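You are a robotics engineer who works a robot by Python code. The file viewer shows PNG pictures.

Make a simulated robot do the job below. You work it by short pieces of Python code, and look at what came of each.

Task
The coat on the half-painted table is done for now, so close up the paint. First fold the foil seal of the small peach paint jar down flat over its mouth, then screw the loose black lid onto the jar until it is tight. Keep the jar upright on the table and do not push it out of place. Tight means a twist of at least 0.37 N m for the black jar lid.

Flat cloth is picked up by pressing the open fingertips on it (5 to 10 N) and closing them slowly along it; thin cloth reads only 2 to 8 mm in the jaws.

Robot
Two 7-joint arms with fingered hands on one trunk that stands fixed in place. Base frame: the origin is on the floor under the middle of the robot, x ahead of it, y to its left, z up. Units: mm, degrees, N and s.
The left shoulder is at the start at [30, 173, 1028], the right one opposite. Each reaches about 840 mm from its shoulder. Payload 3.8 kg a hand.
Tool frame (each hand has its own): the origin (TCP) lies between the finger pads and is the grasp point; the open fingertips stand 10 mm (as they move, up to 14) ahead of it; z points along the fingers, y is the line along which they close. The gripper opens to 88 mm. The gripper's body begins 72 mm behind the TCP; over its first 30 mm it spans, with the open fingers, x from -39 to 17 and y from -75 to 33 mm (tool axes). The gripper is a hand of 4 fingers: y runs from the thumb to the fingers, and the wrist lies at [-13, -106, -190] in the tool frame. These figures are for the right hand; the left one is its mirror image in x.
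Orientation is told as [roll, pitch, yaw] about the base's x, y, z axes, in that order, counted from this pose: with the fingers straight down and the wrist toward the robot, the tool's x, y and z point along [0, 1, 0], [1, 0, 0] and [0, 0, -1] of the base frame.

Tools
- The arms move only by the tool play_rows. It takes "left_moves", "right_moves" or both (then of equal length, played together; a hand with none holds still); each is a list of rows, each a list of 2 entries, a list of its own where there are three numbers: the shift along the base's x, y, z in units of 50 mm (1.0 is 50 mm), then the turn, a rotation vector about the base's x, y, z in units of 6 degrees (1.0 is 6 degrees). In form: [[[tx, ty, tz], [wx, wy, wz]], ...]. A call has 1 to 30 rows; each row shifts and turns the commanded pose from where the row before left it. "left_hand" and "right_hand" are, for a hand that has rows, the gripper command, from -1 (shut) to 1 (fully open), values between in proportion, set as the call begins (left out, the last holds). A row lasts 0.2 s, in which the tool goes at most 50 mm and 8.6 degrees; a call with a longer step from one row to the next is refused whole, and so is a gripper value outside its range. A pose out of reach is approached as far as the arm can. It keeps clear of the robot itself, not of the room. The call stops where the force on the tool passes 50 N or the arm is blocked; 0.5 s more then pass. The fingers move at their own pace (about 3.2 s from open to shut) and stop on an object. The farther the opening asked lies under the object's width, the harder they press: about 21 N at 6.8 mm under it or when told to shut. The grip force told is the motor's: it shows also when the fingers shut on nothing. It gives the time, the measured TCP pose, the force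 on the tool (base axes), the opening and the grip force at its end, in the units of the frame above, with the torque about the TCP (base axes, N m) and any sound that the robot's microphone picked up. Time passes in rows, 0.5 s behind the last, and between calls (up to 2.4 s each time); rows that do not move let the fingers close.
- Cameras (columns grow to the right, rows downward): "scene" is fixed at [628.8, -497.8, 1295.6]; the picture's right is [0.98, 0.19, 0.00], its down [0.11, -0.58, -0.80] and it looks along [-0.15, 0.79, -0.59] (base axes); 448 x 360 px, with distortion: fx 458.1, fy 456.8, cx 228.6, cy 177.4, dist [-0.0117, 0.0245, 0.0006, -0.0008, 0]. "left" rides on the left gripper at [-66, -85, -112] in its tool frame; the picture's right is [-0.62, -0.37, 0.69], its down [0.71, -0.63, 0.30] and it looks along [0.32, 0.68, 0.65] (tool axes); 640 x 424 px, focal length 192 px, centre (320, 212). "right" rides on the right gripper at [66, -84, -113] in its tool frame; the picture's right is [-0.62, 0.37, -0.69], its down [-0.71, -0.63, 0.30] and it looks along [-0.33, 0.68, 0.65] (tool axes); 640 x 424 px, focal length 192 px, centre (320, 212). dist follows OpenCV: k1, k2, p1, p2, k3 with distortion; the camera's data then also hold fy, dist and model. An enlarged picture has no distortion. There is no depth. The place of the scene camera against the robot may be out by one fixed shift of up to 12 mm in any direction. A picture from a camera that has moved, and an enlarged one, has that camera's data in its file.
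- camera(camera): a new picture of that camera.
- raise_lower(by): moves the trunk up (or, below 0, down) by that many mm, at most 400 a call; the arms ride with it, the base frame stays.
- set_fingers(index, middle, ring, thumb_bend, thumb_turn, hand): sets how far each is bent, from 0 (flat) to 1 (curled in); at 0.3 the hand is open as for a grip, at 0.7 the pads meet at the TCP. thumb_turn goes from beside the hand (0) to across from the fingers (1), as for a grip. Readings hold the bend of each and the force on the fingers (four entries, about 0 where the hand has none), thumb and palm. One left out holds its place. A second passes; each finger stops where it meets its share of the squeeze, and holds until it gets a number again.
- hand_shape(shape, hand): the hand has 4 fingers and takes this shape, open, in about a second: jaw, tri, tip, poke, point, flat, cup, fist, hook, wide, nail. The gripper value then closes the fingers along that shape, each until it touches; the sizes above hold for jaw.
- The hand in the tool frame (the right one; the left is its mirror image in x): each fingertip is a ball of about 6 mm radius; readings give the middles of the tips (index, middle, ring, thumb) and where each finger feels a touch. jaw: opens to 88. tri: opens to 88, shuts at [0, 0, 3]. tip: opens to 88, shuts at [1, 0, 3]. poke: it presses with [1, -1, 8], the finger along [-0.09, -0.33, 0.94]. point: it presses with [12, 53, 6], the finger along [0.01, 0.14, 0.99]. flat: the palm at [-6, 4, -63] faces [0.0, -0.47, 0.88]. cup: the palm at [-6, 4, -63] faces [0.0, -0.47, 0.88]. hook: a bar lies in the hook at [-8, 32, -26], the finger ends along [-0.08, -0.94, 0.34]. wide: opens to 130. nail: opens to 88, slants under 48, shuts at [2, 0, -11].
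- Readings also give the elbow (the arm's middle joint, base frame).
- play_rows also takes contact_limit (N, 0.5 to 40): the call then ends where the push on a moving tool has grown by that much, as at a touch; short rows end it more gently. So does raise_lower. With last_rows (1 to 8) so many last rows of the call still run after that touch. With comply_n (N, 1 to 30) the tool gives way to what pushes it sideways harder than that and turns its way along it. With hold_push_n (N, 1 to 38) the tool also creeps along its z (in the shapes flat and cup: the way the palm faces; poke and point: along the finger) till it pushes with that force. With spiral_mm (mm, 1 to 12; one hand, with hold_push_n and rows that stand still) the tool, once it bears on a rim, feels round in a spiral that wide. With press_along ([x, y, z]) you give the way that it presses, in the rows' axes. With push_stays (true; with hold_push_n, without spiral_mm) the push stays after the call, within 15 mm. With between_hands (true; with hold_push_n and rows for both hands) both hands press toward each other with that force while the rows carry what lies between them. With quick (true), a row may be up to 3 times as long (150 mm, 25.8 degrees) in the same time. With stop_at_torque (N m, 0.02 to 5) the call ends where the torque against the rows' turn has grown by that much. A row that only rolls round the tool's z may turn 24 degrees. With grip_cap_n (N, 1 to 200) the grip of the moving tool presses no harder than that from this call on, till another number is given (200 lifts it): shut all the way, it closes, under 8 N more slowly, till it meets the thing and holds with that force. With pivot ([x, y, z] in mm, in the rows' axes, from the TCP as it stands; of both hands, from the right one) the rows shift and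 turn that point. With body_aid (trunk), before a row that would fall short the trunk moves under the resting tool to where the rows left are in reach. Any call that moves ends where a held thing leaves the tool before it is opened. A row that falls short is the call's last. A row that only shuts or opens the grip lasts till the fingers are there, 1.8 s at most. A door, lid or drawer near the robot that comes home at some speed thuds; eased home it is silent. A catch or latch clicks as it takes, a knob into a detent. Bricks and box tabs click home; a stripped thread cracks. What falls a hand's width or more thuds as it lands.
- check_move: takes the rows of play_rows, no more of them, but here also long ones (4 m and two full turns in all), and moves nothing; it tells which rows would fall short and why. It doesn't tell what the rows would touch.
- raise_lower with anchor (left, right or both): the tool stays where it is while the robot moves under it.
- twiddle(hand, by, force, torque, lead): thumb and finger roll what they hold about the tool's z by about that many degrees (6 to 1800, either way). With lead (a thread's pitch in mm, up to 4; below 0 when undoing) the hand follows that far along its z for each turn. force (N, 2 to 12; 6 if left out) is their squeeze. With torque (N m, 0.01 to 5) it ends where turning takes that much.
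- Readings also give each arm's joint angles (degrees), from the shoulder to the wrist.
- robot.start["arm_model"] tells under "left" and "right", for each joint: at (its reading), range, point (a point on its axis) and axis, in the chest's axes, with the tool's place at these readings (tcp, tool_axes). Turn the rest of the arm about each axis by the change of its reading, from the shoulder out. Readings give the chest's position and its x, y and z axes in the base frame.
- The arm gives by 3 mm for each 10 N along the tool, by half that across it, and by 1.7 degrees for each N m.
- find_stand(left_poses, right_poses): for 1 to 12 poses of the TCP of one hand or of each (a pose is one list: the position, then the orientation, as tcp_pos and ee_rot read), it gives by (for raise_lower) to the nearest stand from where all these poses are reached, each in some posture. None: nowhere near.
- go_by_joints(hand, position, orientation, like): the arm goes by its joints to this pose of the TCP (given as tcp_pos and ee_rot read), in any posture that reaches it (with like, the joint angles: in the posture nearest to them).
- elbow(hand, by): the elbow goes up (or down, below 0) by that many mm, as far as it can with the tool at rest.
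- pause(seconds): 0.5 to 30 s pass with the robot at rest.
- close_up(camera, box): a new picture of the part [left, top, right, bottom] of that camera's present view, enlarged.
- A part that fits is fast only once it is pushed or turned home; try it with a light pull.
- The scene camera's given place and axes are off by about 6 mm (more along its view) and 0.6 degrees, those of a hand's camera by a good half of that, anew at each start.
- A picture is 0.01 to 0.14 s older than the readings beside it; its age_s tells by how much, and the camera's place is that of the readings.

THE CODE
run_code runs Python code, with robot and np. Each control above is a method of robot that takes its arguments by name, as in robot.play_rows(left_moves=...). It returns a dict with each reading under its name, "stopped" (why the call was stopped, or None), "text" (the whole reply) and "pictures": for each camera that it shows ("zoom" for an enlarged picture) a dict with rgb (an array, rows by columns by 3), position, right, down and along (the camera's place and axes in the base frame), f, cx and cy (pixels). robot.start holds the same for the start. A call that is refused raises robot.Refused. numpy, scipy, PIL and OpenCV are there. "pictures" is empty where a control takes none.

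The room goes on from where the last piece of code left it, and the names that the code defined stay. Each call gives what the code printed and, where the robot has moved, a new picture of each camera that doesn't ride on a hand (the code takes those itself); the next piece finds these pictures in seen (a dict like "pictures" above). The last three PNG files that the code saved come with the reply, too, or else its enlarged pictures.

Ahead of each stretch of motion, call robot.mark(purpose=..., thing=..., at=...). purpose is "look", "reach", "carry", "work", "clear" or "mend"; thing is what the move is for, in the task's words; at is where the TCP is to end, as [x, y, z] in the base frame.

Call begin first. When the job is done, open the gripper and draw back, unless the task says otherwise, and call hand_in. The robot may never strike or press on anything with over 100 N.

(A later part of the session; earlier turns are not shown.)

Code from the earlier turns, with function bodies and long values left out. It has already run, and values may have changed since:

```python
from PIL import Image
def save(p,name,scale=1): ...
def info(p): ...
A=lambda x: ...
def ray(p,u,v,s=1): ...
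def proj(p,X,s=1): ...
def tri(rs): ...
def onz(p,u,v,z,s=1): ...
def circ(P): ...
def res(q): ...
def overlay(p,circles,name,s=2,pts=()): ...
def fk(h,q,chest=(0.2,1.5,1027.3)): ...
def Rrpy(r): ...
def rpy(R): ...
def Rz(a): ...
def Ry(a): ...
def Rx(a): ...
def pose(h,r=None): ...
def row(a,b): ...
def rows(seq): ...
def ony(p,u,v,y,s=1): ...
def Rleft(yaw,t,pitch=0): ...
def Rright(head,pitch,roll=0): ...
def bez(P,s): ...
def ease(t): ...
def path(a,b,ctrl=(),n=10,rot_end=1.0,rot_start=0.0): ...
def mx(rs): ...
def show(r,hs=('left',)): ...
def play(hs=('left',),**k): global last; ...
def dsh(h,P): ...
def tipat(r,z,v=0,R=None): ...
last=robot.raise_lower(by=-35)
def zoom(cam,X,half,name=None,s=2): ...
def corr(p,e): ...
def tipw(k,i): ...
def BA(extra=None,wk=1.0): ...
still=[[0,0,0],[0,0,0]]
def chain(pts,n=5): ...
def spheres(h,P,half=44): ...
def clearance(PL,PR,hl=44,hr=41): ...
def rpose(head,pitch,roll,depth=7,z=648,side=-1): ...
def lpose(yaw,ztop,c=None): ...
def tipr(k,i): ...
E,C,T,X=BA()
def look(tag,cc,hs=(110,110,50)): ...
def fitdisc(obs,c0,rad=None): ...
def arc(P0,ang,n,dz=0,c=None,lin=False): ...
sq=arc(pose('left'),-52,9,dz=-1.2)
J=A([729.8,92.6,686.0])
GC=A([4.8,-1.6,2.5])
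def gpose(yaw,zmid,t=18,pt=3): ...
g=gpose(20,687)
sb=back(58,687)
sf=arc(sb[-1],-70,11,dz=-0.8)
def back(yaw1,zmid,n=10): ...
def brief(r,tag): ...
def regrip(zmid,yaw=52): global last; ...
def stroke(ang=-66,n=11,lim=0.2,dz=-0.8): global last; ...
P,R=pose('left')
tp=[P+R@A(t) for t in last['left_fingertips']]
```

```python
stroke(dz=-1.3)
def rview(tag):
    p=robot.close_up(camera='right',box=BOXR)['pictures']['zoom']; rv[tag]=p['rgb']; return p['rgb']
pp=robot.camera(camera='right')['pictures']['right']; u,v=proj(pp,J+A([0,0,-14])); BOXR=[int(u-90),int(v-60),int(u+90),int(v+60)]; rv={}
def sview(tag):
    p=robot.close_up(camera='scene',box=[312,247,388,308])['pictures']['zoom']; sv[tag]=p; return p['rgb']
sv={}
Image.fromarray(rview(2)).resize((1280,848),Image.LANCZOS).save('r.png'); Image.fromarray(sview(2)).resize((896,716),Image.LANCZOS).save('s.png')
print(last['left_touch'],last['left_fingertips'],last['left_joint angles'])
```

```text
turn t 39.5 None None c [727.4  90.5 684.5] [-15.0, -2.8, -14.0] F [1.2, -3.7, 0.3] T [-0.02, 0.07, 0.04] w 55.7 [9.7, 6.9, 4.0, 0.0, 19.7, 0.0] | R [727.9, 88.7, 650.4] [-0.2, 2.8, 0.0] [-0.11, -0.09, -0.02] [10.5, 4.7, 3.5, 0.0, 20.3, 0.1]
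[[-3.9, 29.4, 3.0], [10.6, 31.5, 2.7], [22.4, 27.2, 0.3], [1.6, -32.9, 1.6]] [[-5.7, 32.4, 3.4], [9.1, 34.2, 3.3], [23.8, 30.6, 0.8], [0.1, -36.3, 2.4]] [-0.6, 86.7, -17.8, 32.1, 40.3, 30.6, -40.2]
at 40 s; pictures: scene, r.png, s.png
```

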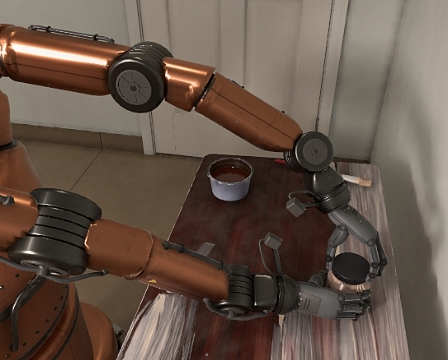

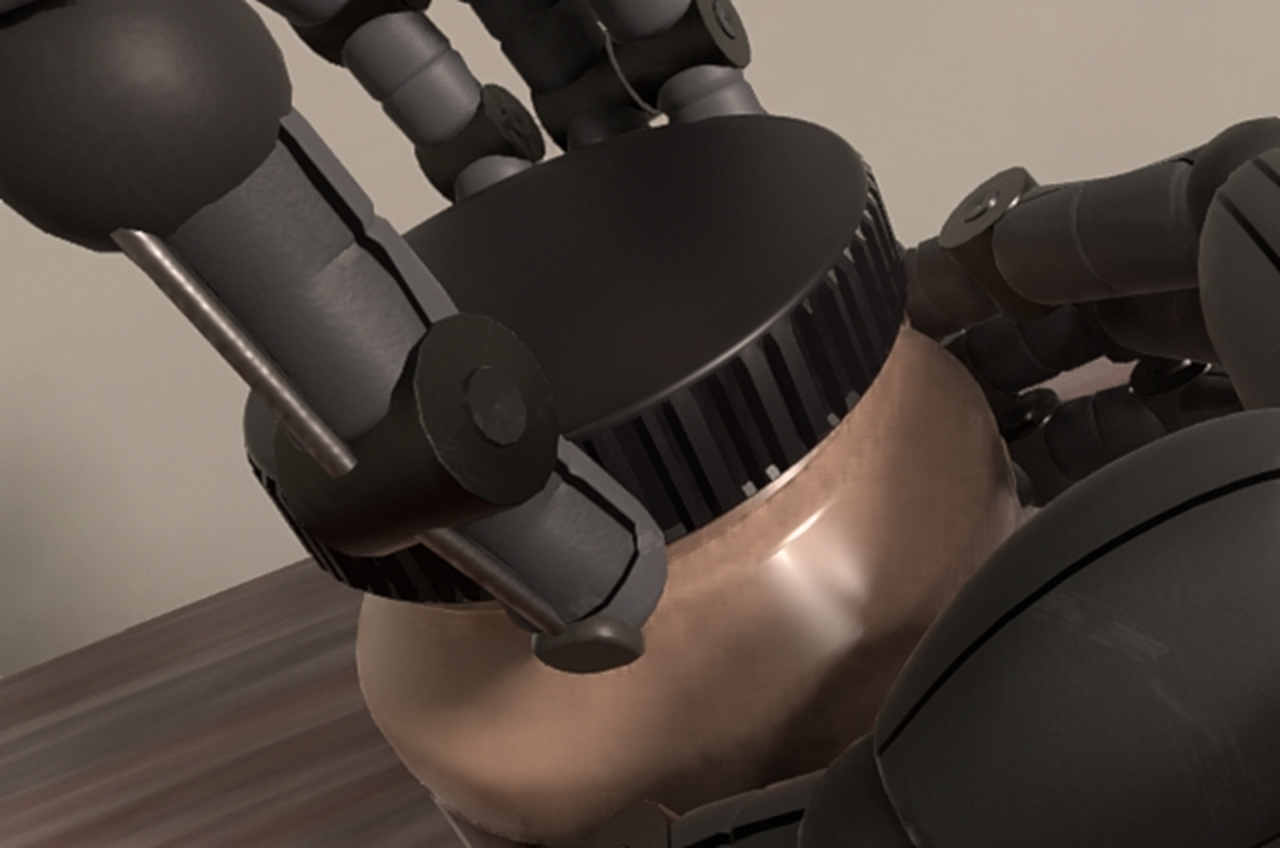

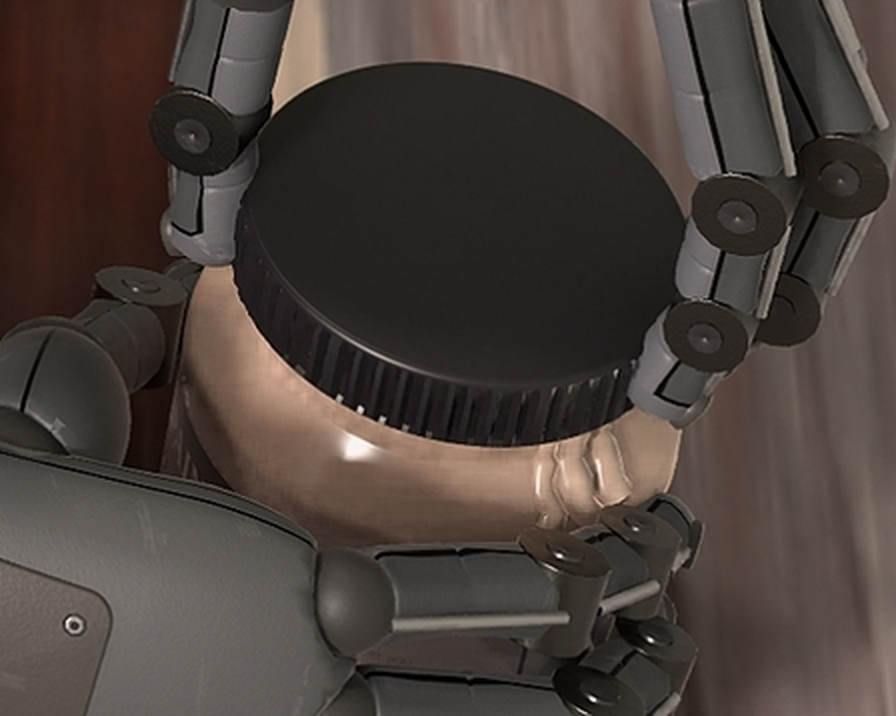

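```python
ims=[]
for k,zm in ((3,685.8),(4,685.2)):
    regrip(zm); ims.append(rview(f'b{k}'))
    if last['stopped']: break
    stroke(dz=-0.8); ims.append(rview(k)); sview(k)
    if last['stopped'] or last['left_wrist_torque'][2]>0.15: break
while len(ims)<4: ims.append(ims[-1]*0)
Image.fromarray(np.vstack([np.hstack(ims[:2]),np.hstack(ims[2:])])).save('r.png')
Image.fromarray(sview('x')).resize((896,716),Image.LANCZOS).save('s.png')
```

```text
back t 43.4 None None c [731.1  93.4 686.5] [-14.9, -3.0, 51.9] F [0.1, 0.3, -0.2] T [-0.01, -0.01, -0.01] w 77.0 [0.1, 0.1, 0.0, 0.1, 0.0, 0.0] | R [728.1, 88.8, 650.7] [0.3, 0.1, -0.2] [-0.01, 0.05, 0.02] [11.3, 5.4, 4.1, 0.0, 20.1, 0.0]
turn t 47.9 None None c [730.6  92.9 686.1] [-15.1, -3.2, -14.1] F [3.2, -1.6, -0.2] T [-0.03, -0.04, 0.07] w 58.8 [11.4, 8.2, 3.7, 0.0, 20.0, 0.0] | R [728.3, 88.7, 650.2] [-3.5, 1.2, 0.9] [-0.09, -0.04, -0.04] [9.6, 4.6, 3.3, 0.1, 20.1, 0.1]
back t 51.1 None None c [729.6  91.1 684.5] [-14.8, -2.7, 52.1] F [0.1, -0.3, -0.1] T [0.01, -0.02, 0.0] w 75.0 [0.0, 0.1, 0.1, 0.1, 0.1, 0.0] | R [728.0, 88.1, 650.1] [0.1, 0.0, -0.3] [-0.04, 0.08, 0.0] [11.0, 4.8, 3.5, 0.0, 18.9, 0.0]
turn t 55.5 None None c [729.4  91.5 683.9] [-14.9, -3.1, -13.8] F [2.2, -2.8, -0.1] T [-0.02, 0.0, 0.08] w 59.5 [10.3, 6.8, 4.0, 0.0, 17.6, 0.0] | R [728.7, 88.3, 650.4] [-1.5, 2.6, 2.4] [-0.06, -0.07, -0.04] [9.7, 4.7, 3.9, 0.1, 20.3, 0.0]
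at 56 s; pictures: scene, r.png, s.png
```

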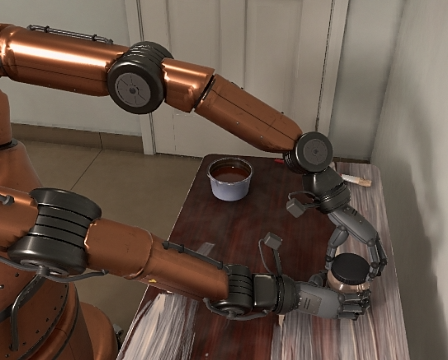

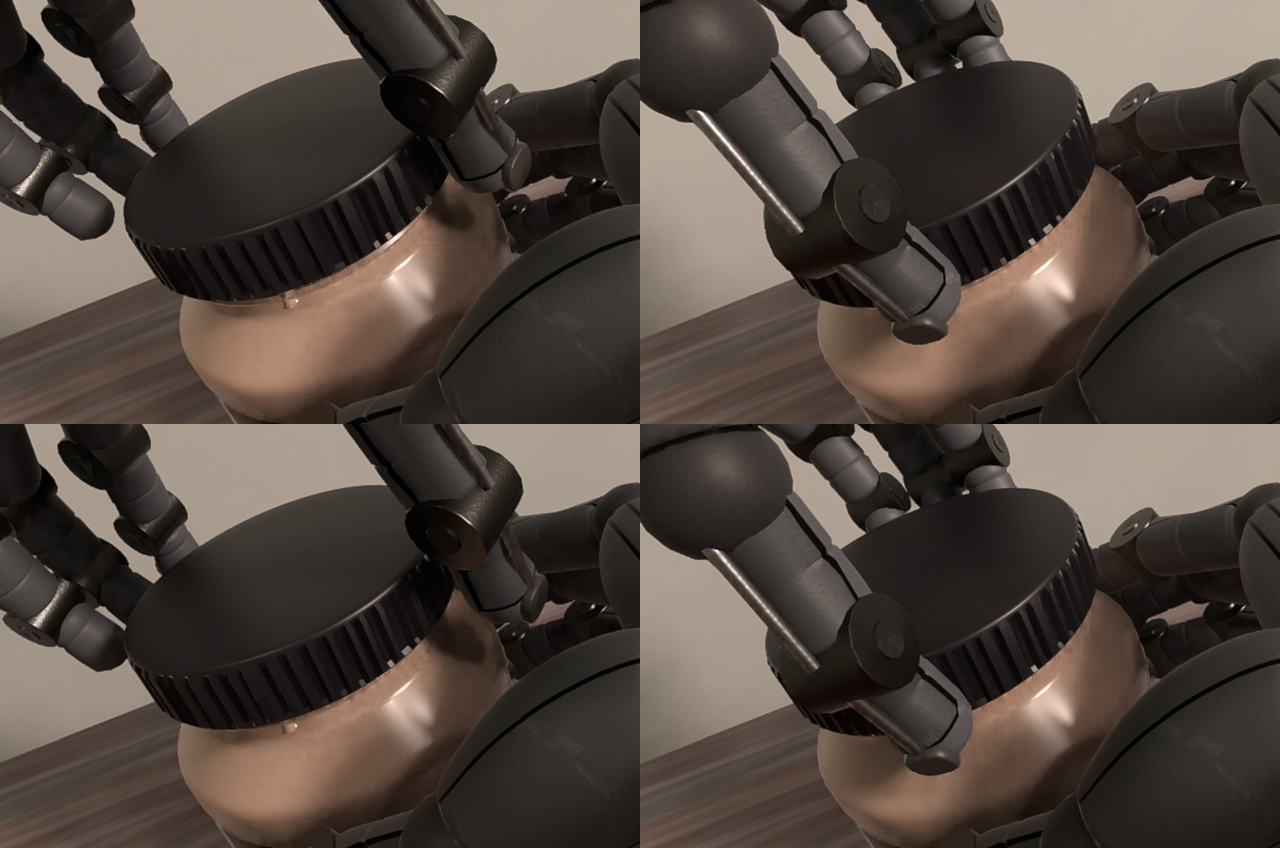

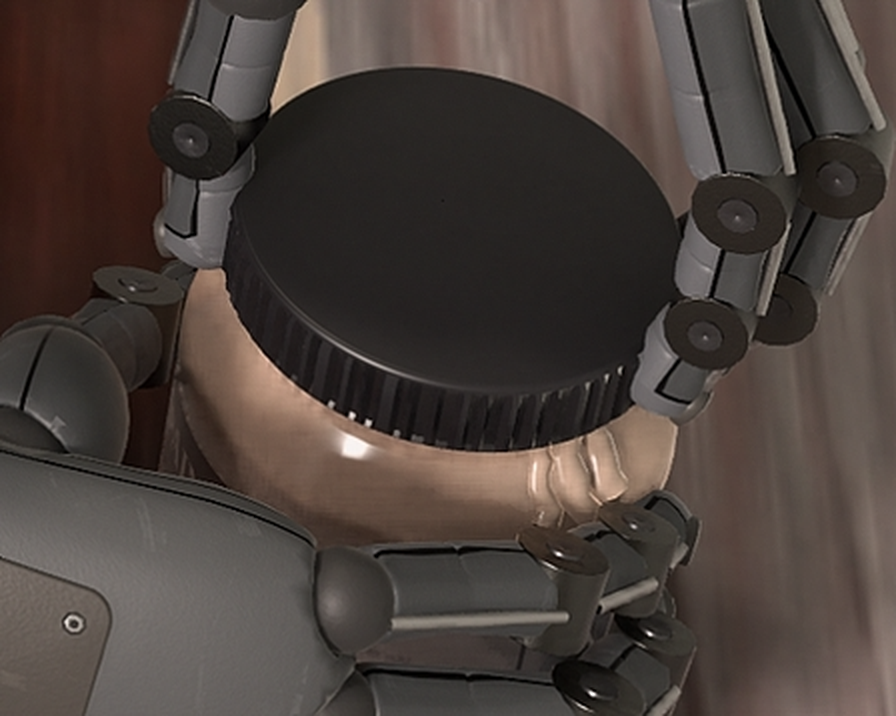

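```python
J=A([729.2,92.4,686.0]); ims=[]
for k,zm in ((5,684.6),(6,683.9)):
    regrip(zm); ims.append(rview(f'b{k}'))
    if last['stopped']: break
    stroke(n=13,lim=0.18,dz=-0.7); ims.append(rview(k)); sview(k)
    if last['stopped'] or last['left_wrist_torque'][2]>0.15: break
while len(ims)<4: ims.append(ims[-1]*0)
Image.fromarray(np.vstack([np.hstack(ims[:2]),np.hstack(ims[2:])])).save('r.png')
Image.fromarray(sview('x')).resize((896,716),Image.LANCZOS).save('s.png')
```

```text
back t 58.7 None None c [727.9  93.5 684. ] [-15.0, -2.8, 52.0] F [0.1, 1.0, -0.6] T [0.03, 0.0, -0.01] w 76.2 [0.0, 0.0, 0.0, 0.1, 0.0, 0.1] | R [729.9, 87.6, 650.4] [0.5, 0.5, -0.4] [-0.07, 0.05, -0.04] [11.2, 4.8, 4.0, 0.1, 19.1, 0.1]
turn t 64.0 None None c [730.5  94.3 684.2] [-14.9, -2.7, -14.0] F [1.2, -1.3, 0.1] T [0.05, -0.01, 0.06] w 57.7 [11.4, 7.4, 3.9, 0.0, 19.9, 0.0] | R [729.7, 88.0, 650.3] [-1.9, 1.3, 0.2] [-0.06, -0.01, -0.1] [10.0, 4.7, 3.5, 0.0, 19.8, 0.0]
back t 67.2 None None c [728.3  91.5 685.1] [-15.2, -3.4, 52.0] F [-0.1, -0.2, -0.4] T [-0.02, 0.06, 0.01] w 76.6 [0.0, 0.1, 0.2, 0.0, 0.1, 0.0] | R [729.8, 87.5, 650.4] [0.7, 0.0, -0.7] [-0.03, 0.01, -0.01] [11.1, 4.9, 3.7, 0.0, 19.2, 0.1]
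turn t 70.5 stopped in row 9 (left hand): the torque grew by the amount asked; the commanded pose is now the measured one None c [729.   92.5 683.4] [-15.1, -3.0, 27.7] F [3.4, -1.7, 0.5] T [-0.03, 0.03, 0.13] w 56.4 [11.0, 7.8, 3.1, 0.0, 19.9, 0.0] | R [729.4, 87.4, 650.1] [-2.0, -0.8, 2.4] [-0.05, -0.02, -0.04] [10.0, 4.8, 3.8, 0.0, 19.9, 0.0]
at 70 s; pictures: scene, r.png, s.png
```

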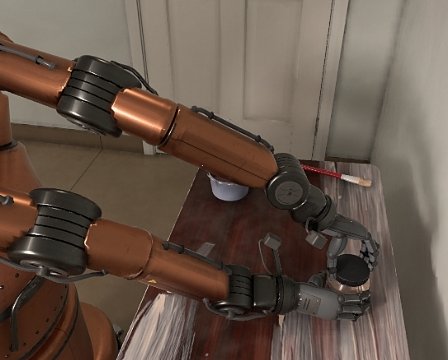

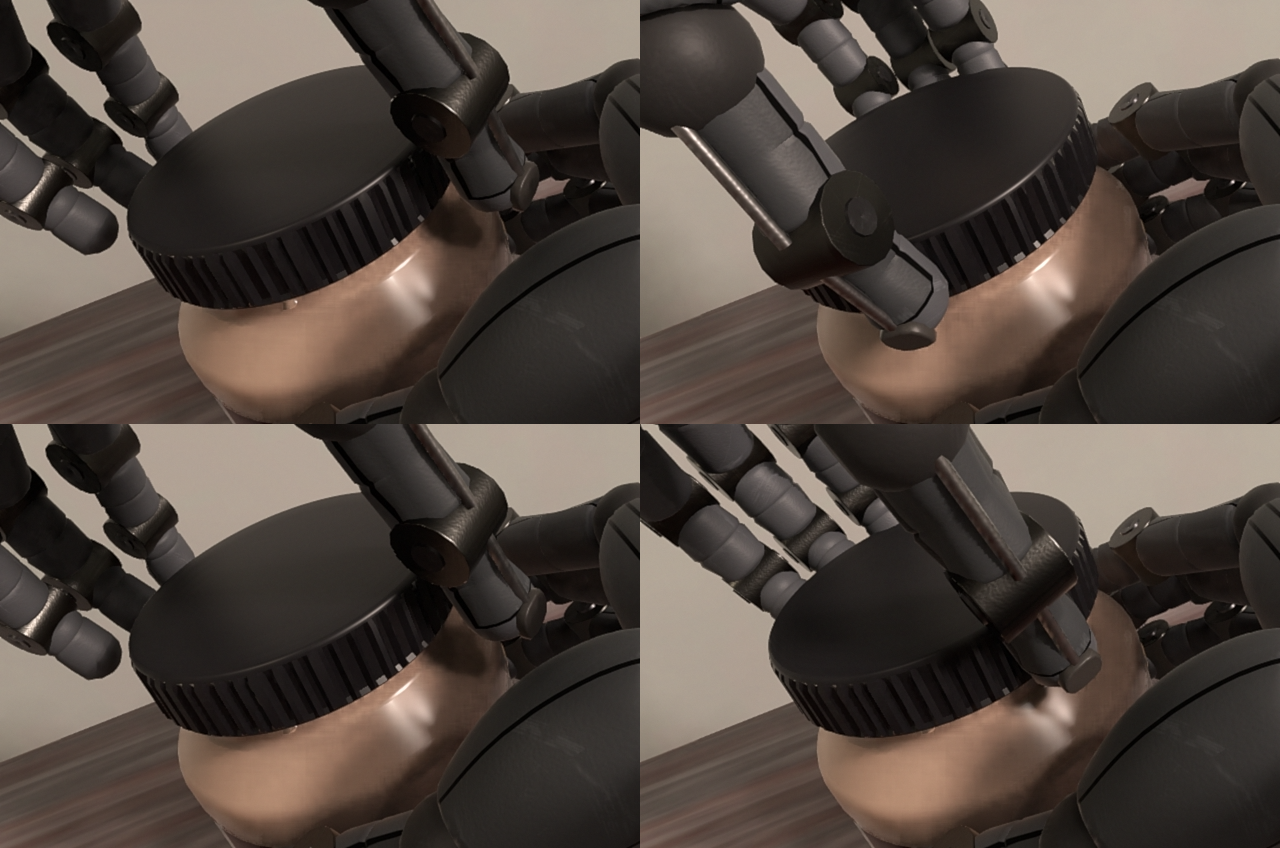

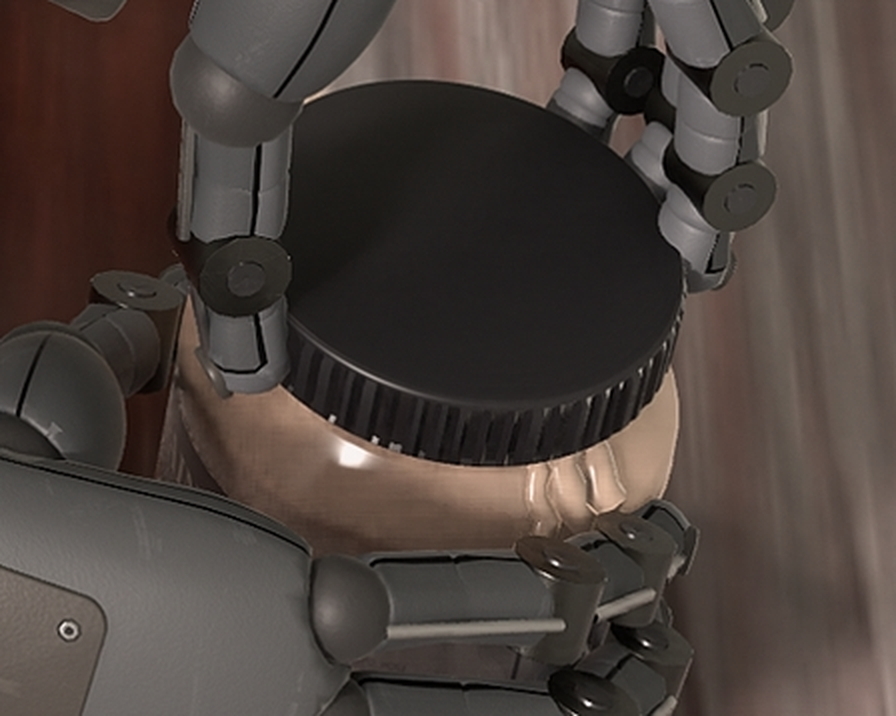

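```python
sf=arc(pose('left'),-41,20,dz=-0.3,lin=True)
robot.mark(purpose='work',thing='black lid',at=np.round(sf[-1][0]).tolist())
last=robot.play_rows(left_moves=rows(sf),stop_at_torque=0.38); brief(last,'tight')
Image.fromarray(rview('t1')).resize((1280,848),Image.LANCZOS).save('r.png'); Image.fromarray(sview('t1')).resize((896,716),Image.LANCZOS).save('s.png')
```

```text
tight t 73.5 stopped in row 7 (left hand): the torque grew by the amount asked; the commanded pose is now the measured one None c [727.2  91.6 682.9] [-15.4, -3.4, 17.0] F [3.9, -0.8, -0.7] T [-0.03, 0.07, 0.42] w 58.1 [11.9, 8.6, 4.3, 0.0, 22.2, 0.0] | R [728.6, 87.0, 650.4] [-4.0, 0.9, 3.4] [-0.04, -0.04, -0.4] [9.0, 4.6, 4.4, 0.0, 20.5, 0.0]
at 74 s; pictures: scene, r.png, s.png
```

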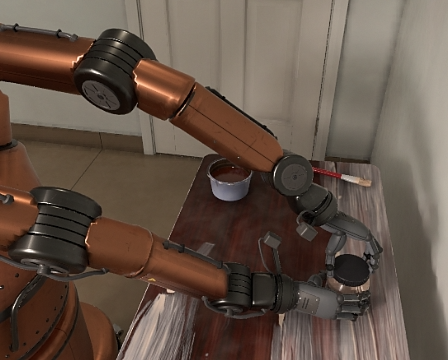

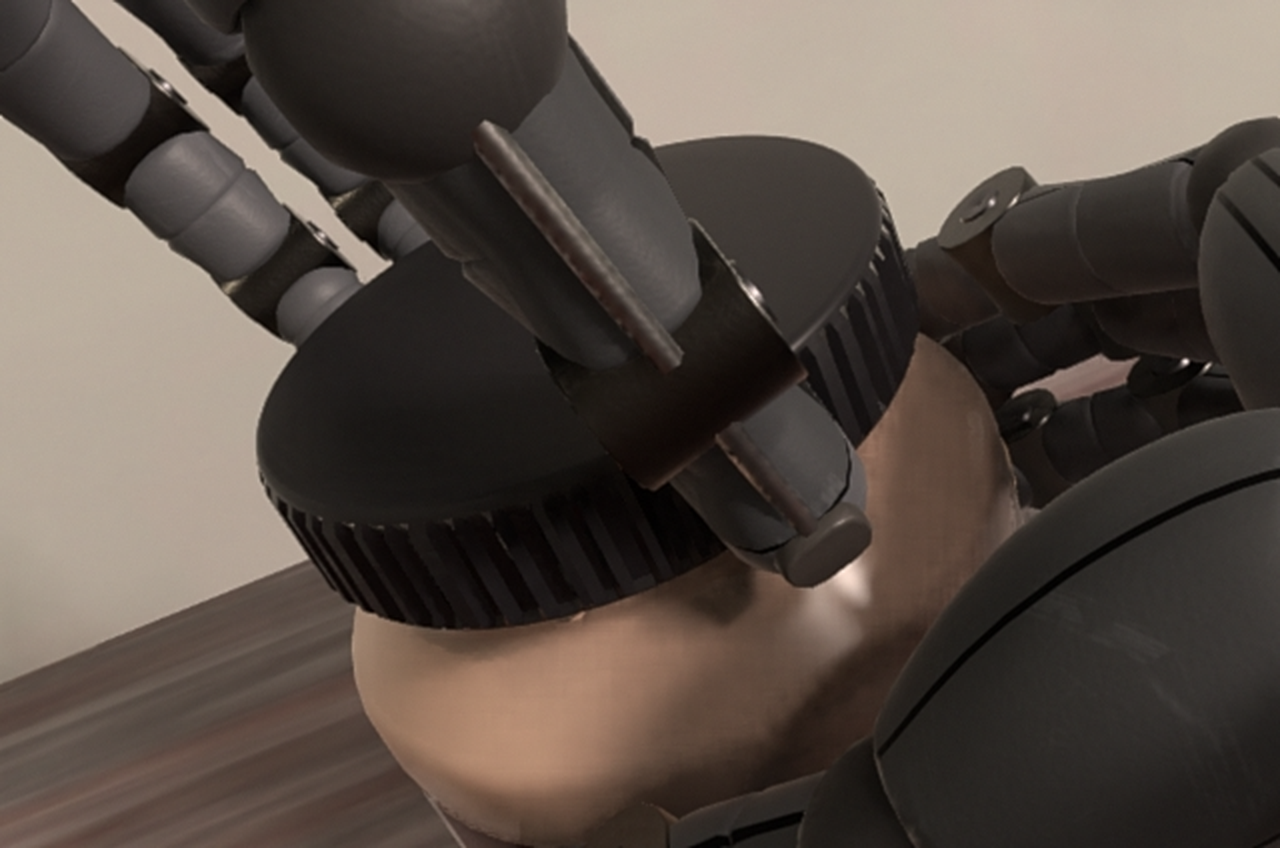

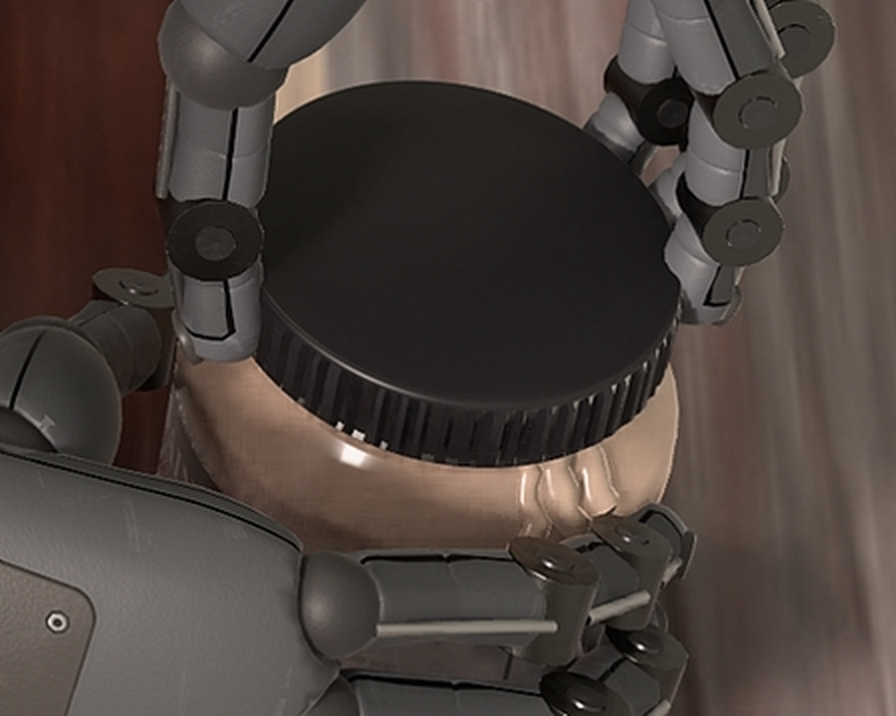

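```python
sf=arc(pose('left'),-4.0,4,dz=-0.1,lin=True)
last=robot.play_rows(left_moves=rows(sf),stop_at_torque=0.22); brief(last,'snug')
print(last['text'])
Image.fromarray(sview('t2')).resize((896,716),Image.LANCZOS).save('s.png')
```

```text
snug t 74.7 None None c [726.9  92.1 682.7] [-15.2, -3.4, 13.5] F [4.7, -2.7, 0.6] T [-0.04, 0.03, 0.55] w 58.2 [12.8, 8.8, 4.3, 0.0, 22.5, 0.1] | R [728.6, 87.0, 650.4] [-3.8, 0.8, 2.4] [-0.12, -0.02, -0.49] [8.8, 4.5, 4.5, 0.0, 20.8, 0.0]
time: 74.7
left_tcp_pos: [729.2, 88.6, 686.5]
left_ee_rot: [-15.2, -3.4, 13.5]
left_ft_force: [4.7, -2.7, 0.6]
left_wrist_torque: [-0.04, 0.03, 0.55]
left_grip_width: 58.2
left_grasp_force: 19.9
left_shape: jaw
left_bend: [0.46, 0.45, 0.49, 0.43, 0.99]
left_finger forces: [12.8, 8.8, 4.3, 0.0, 22.5, 0.1]
left_fingertips: [[-5.2, 33.0, 3.6], [10.3, 33.8, 3.0], [23.2, 28.8, 0.7], [0.0, -36.6, 4.1]]
left_touch: [[-5.1, 30.2, 2.0], [7.6, 31.1, 2.9], [20.9, 26.5, 1.3], [-1.0, -33.4, 3.4]]
left_joint angles: [-15.7, 84.5, -38.1, 51.4, 58.3, 11.8, -19.0]
left_elbow: [348.2, 112.9, 1021.8]
right_tcp_pos: [728.6, 87.0, 650.4]
right_ee_rot: [69.9, -4.2, -35.8]
right_ft_force: [-3.8, 0.8, 2.4]
right_wrist_torque: [-0.12, -0.02, -0.49]
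right_grip_width: 64.6
right_grasp_force: 21.1
right_shape: jaw
right_bend: [0.41, 0.42, 0.44, 0.43, 0.99]
right_finger forces: [8.8, 4.5, 4.5, 0.0, 20.8, 0.0]
right_fingertips: [[5.1, 37.3, 3.7], [-8.9, 37.2, 3.2], [-22.9, 35.0, 0.3], [0.2, -40.1, 2.2]]
right_touch: [[5.6, 34.5, 3.1], [-9.0, 33.6, 3.6], [-22.3, 31.4, 1.8], [1.3, -37.0, 3.0]]
right_joint angles: [-3.8, 106.0, 9.3, 37.7, -8.4, -35.7, 49.8]
right_elbow: [329.5, -106.3, 884.0]
left joints allow a turn about the tool's z of: [50.0, 0.0]
trunk travel left (down, up): [0.0, 590.0]
chest position: [0.2, 0.0, 993.0]
chest axes: [[1.0, -0.0001, -0.0002], [0.0001, 1.0, 0.0], [0.0002, 0.0, 1.0]]
at 75 s; pictures: scene, s.png
```

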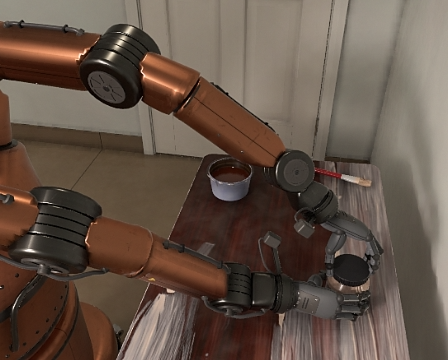

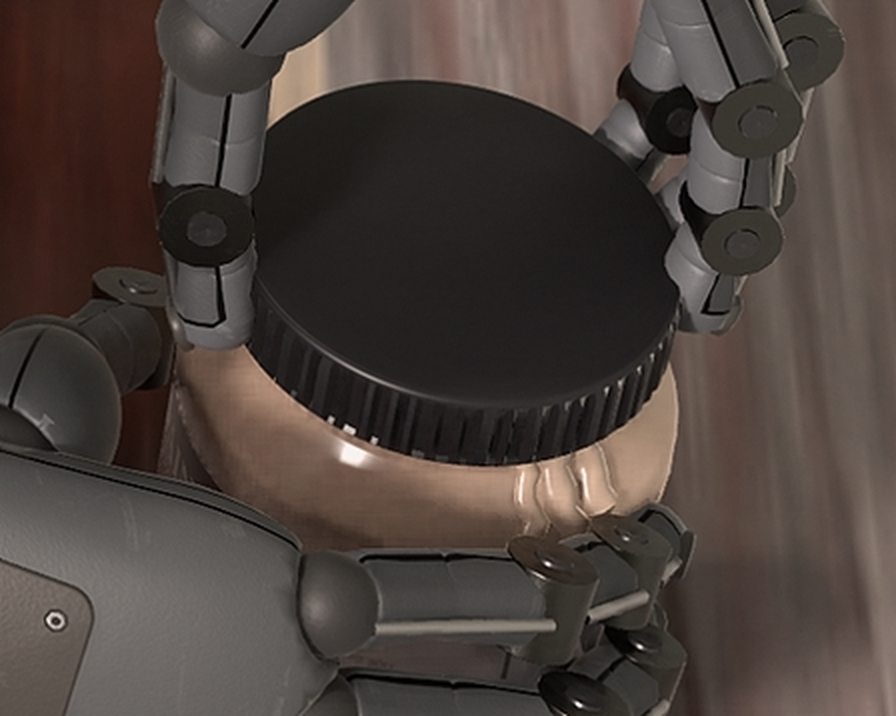

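```python
PL=pose('left'); PR=pose('right')
PLe=(PL[0]+A([-90,90,140]),Rleft(5,5,0)); PRe=(PR[0]+PR[1]@A([0,0,-150])+A([0,-10,45]),PR[1])
sl=path(PL,PLe,[PL[0]+A([0,0,95])],n=9); sr=path(PR,PRe,[PR[0]+PR[1]@A([0,0,-95])],n=9)
print([clearance(a,PR,50,39)[0] for a in sl],min(clearance(PLe,b,50,50)[0] for b in sr))
c1=robot.check_move(left_moves=rows(sl)); c2=robot.check_move(right_moves=rows(sr)); print(c1['text'],c2['text'])
if 'every row' in c1['text'] and 'every row' in c2['text']:
    robot.mark(purpose='clear',thing='black lid',at=np.round(PLe[0]).tolist())
    last=robot.play_rows(left_moves=[still]+rows(sl),left_hand=0.9); brief(last,'left off')
    if not last['stopped']:
        robot.mark(purpose='clear',thing='peach paint jar',at=np.round(PRe[0]).tolist())
        last=robot.play_rows(right_moves=[still]+rows(sr),right_hand=1); brief(last,'right off')
fs=robot.close_up(camera='scene',box=[315,248,395,312])['pictures']['zoom']
overlay(corr(fs,E['s']),[(729.6,92.6,689.5,32.4),(729.6,92.6,657,37.2)],'o_s.png')
zoom('right',J+A([0,0,-25]),60,'o_r.png'); zoom('left',J+A([0,0,-25]),80,'o_l.png');
```

```text
[(1.6, 'thumb', 'thumb'), (7.0, 'thumb', 'thumb'), (21.7, 'thumb', 'thumb'), (43.7, 'thumb', 'thumb'), (50.7, 'thumb', 'cam'), (48.1, 'thumb', 'cam'), (57.3, 'thumb', 'cam'), (74.4, 'thumb', 'cam'), (90.7, 'thumb', 'cam'), (97.6, 'thumb', 'cam')] (97.6, 'thumb', 'cam')
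every row is in reach
left fingertips at the last pose, as now bent (base frame): [[673.0, 176.0, 824.0], [673.0, 190.0, 823.0], [667.0, 204.0, 824.0], [603.0, 176.0, 824.0]] every row is in reach
right fingertips at the last pose, as now bent (base frame): [[676.0, -51.0, 752.0], [673.0, -56.0, 739.0], [668.0, -62.0, 727.0], [611.0, -10.0, 743.0]]
left off t 78.3 None None c [638.4 183.2 823.9] [-5.0, 0.0, 3.9] F [0.1, -0.1, -0.6] T [-0.02, 0.03, -0.01] w 81.6 [0.1, 0.0, 0.0, 0.0, 0.1, 0.0] | R [728.8, 87.1, 650.4] [0.6, 0.8, 1.9] [0.0, 0.12, -0.01] [11.1, 5.3, 4.2, 0.2, 19.7, 0.0]
right off t 81.5 None None c [639.2 181.8 823.8] [-5.0, 0.0, 3.9] F [-0.6, -0.4, 0.0] T [0.0, 0.02, -0.05] w 81.6 [0.0, 0.0, 0.1, 0.0, 0.1, 0.0] | R [641.8, -33.7, 746.0] [-0.2, -0.1, -0.3] [0.0, -0.05, -0.01] [0.0, 0.1, 0.0, 0.0, 0.1, 0.0]
at 81 s; pictures: scene, o_s.png, o_r.png, o_l.png
```

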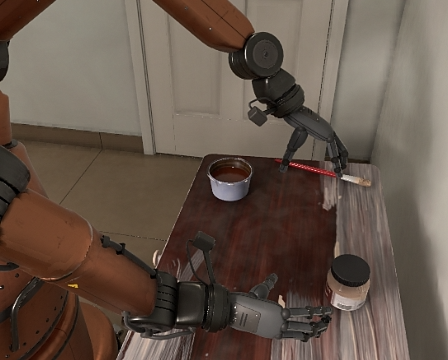

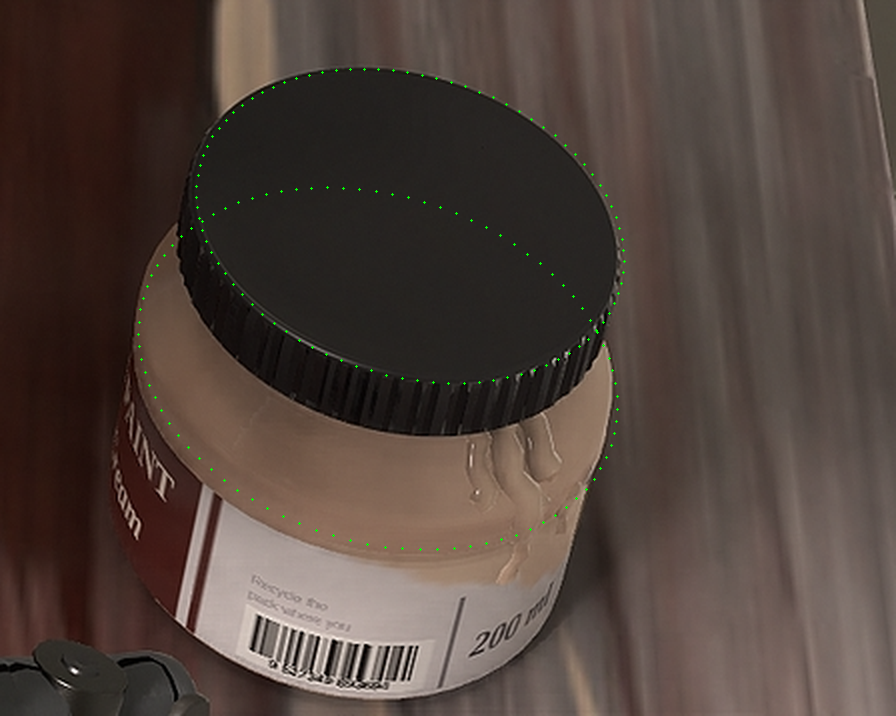

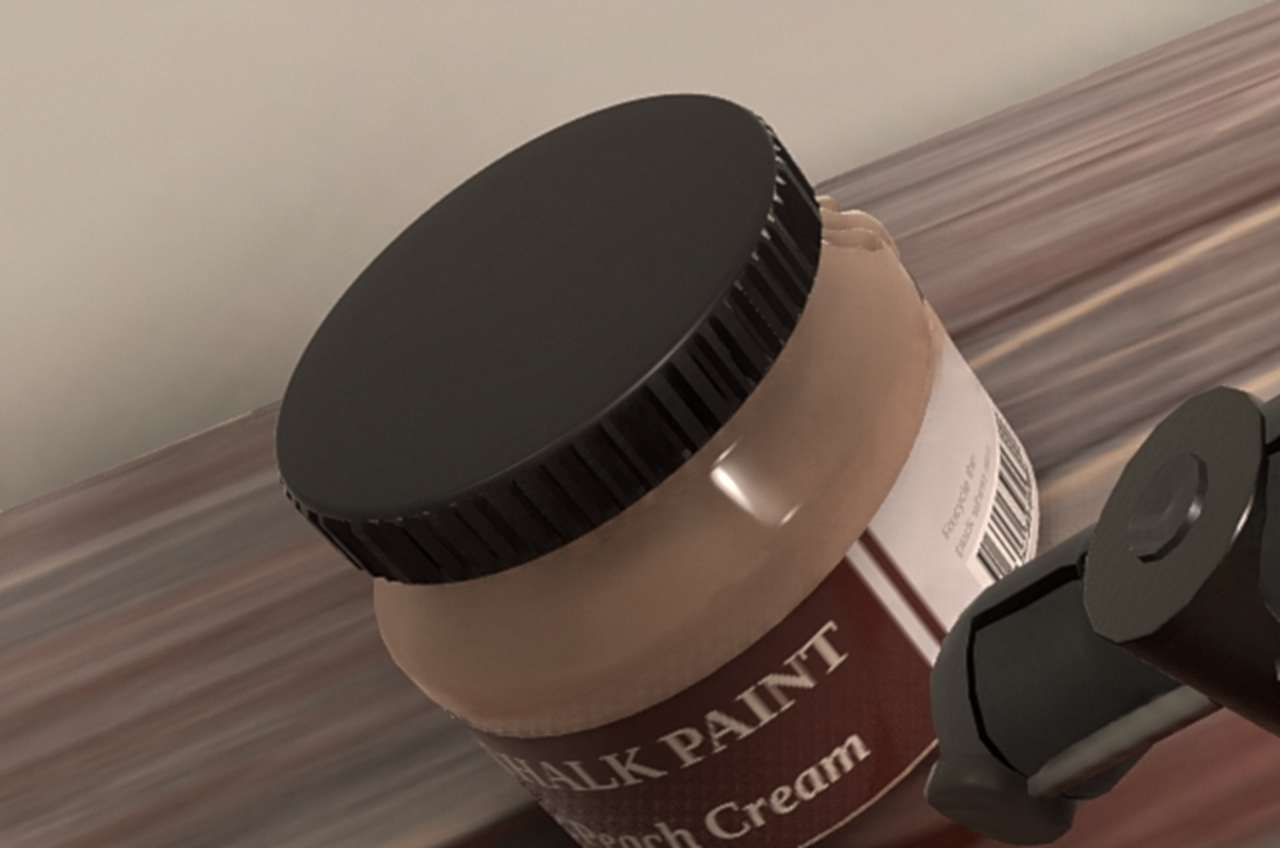

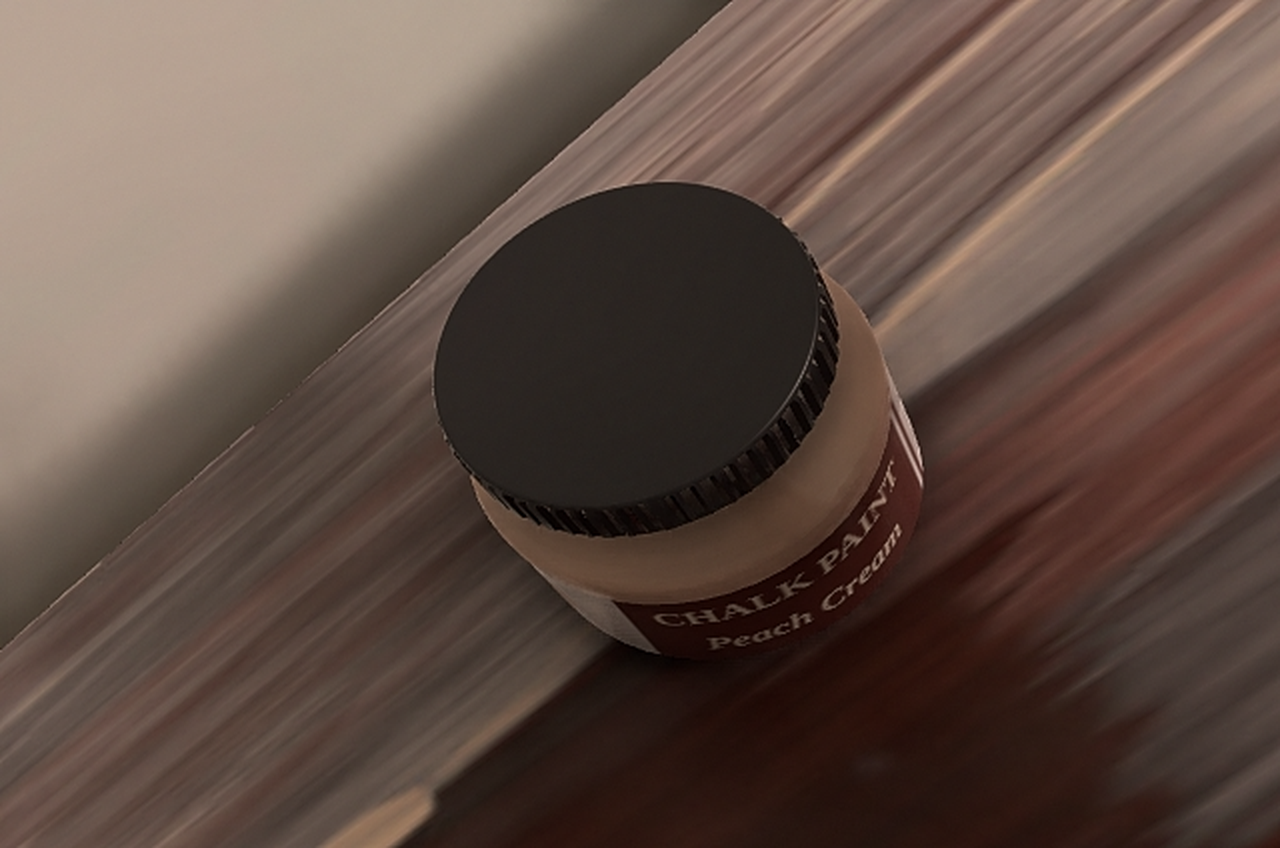

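Request:
hand_in()

```text
Handed in.
```

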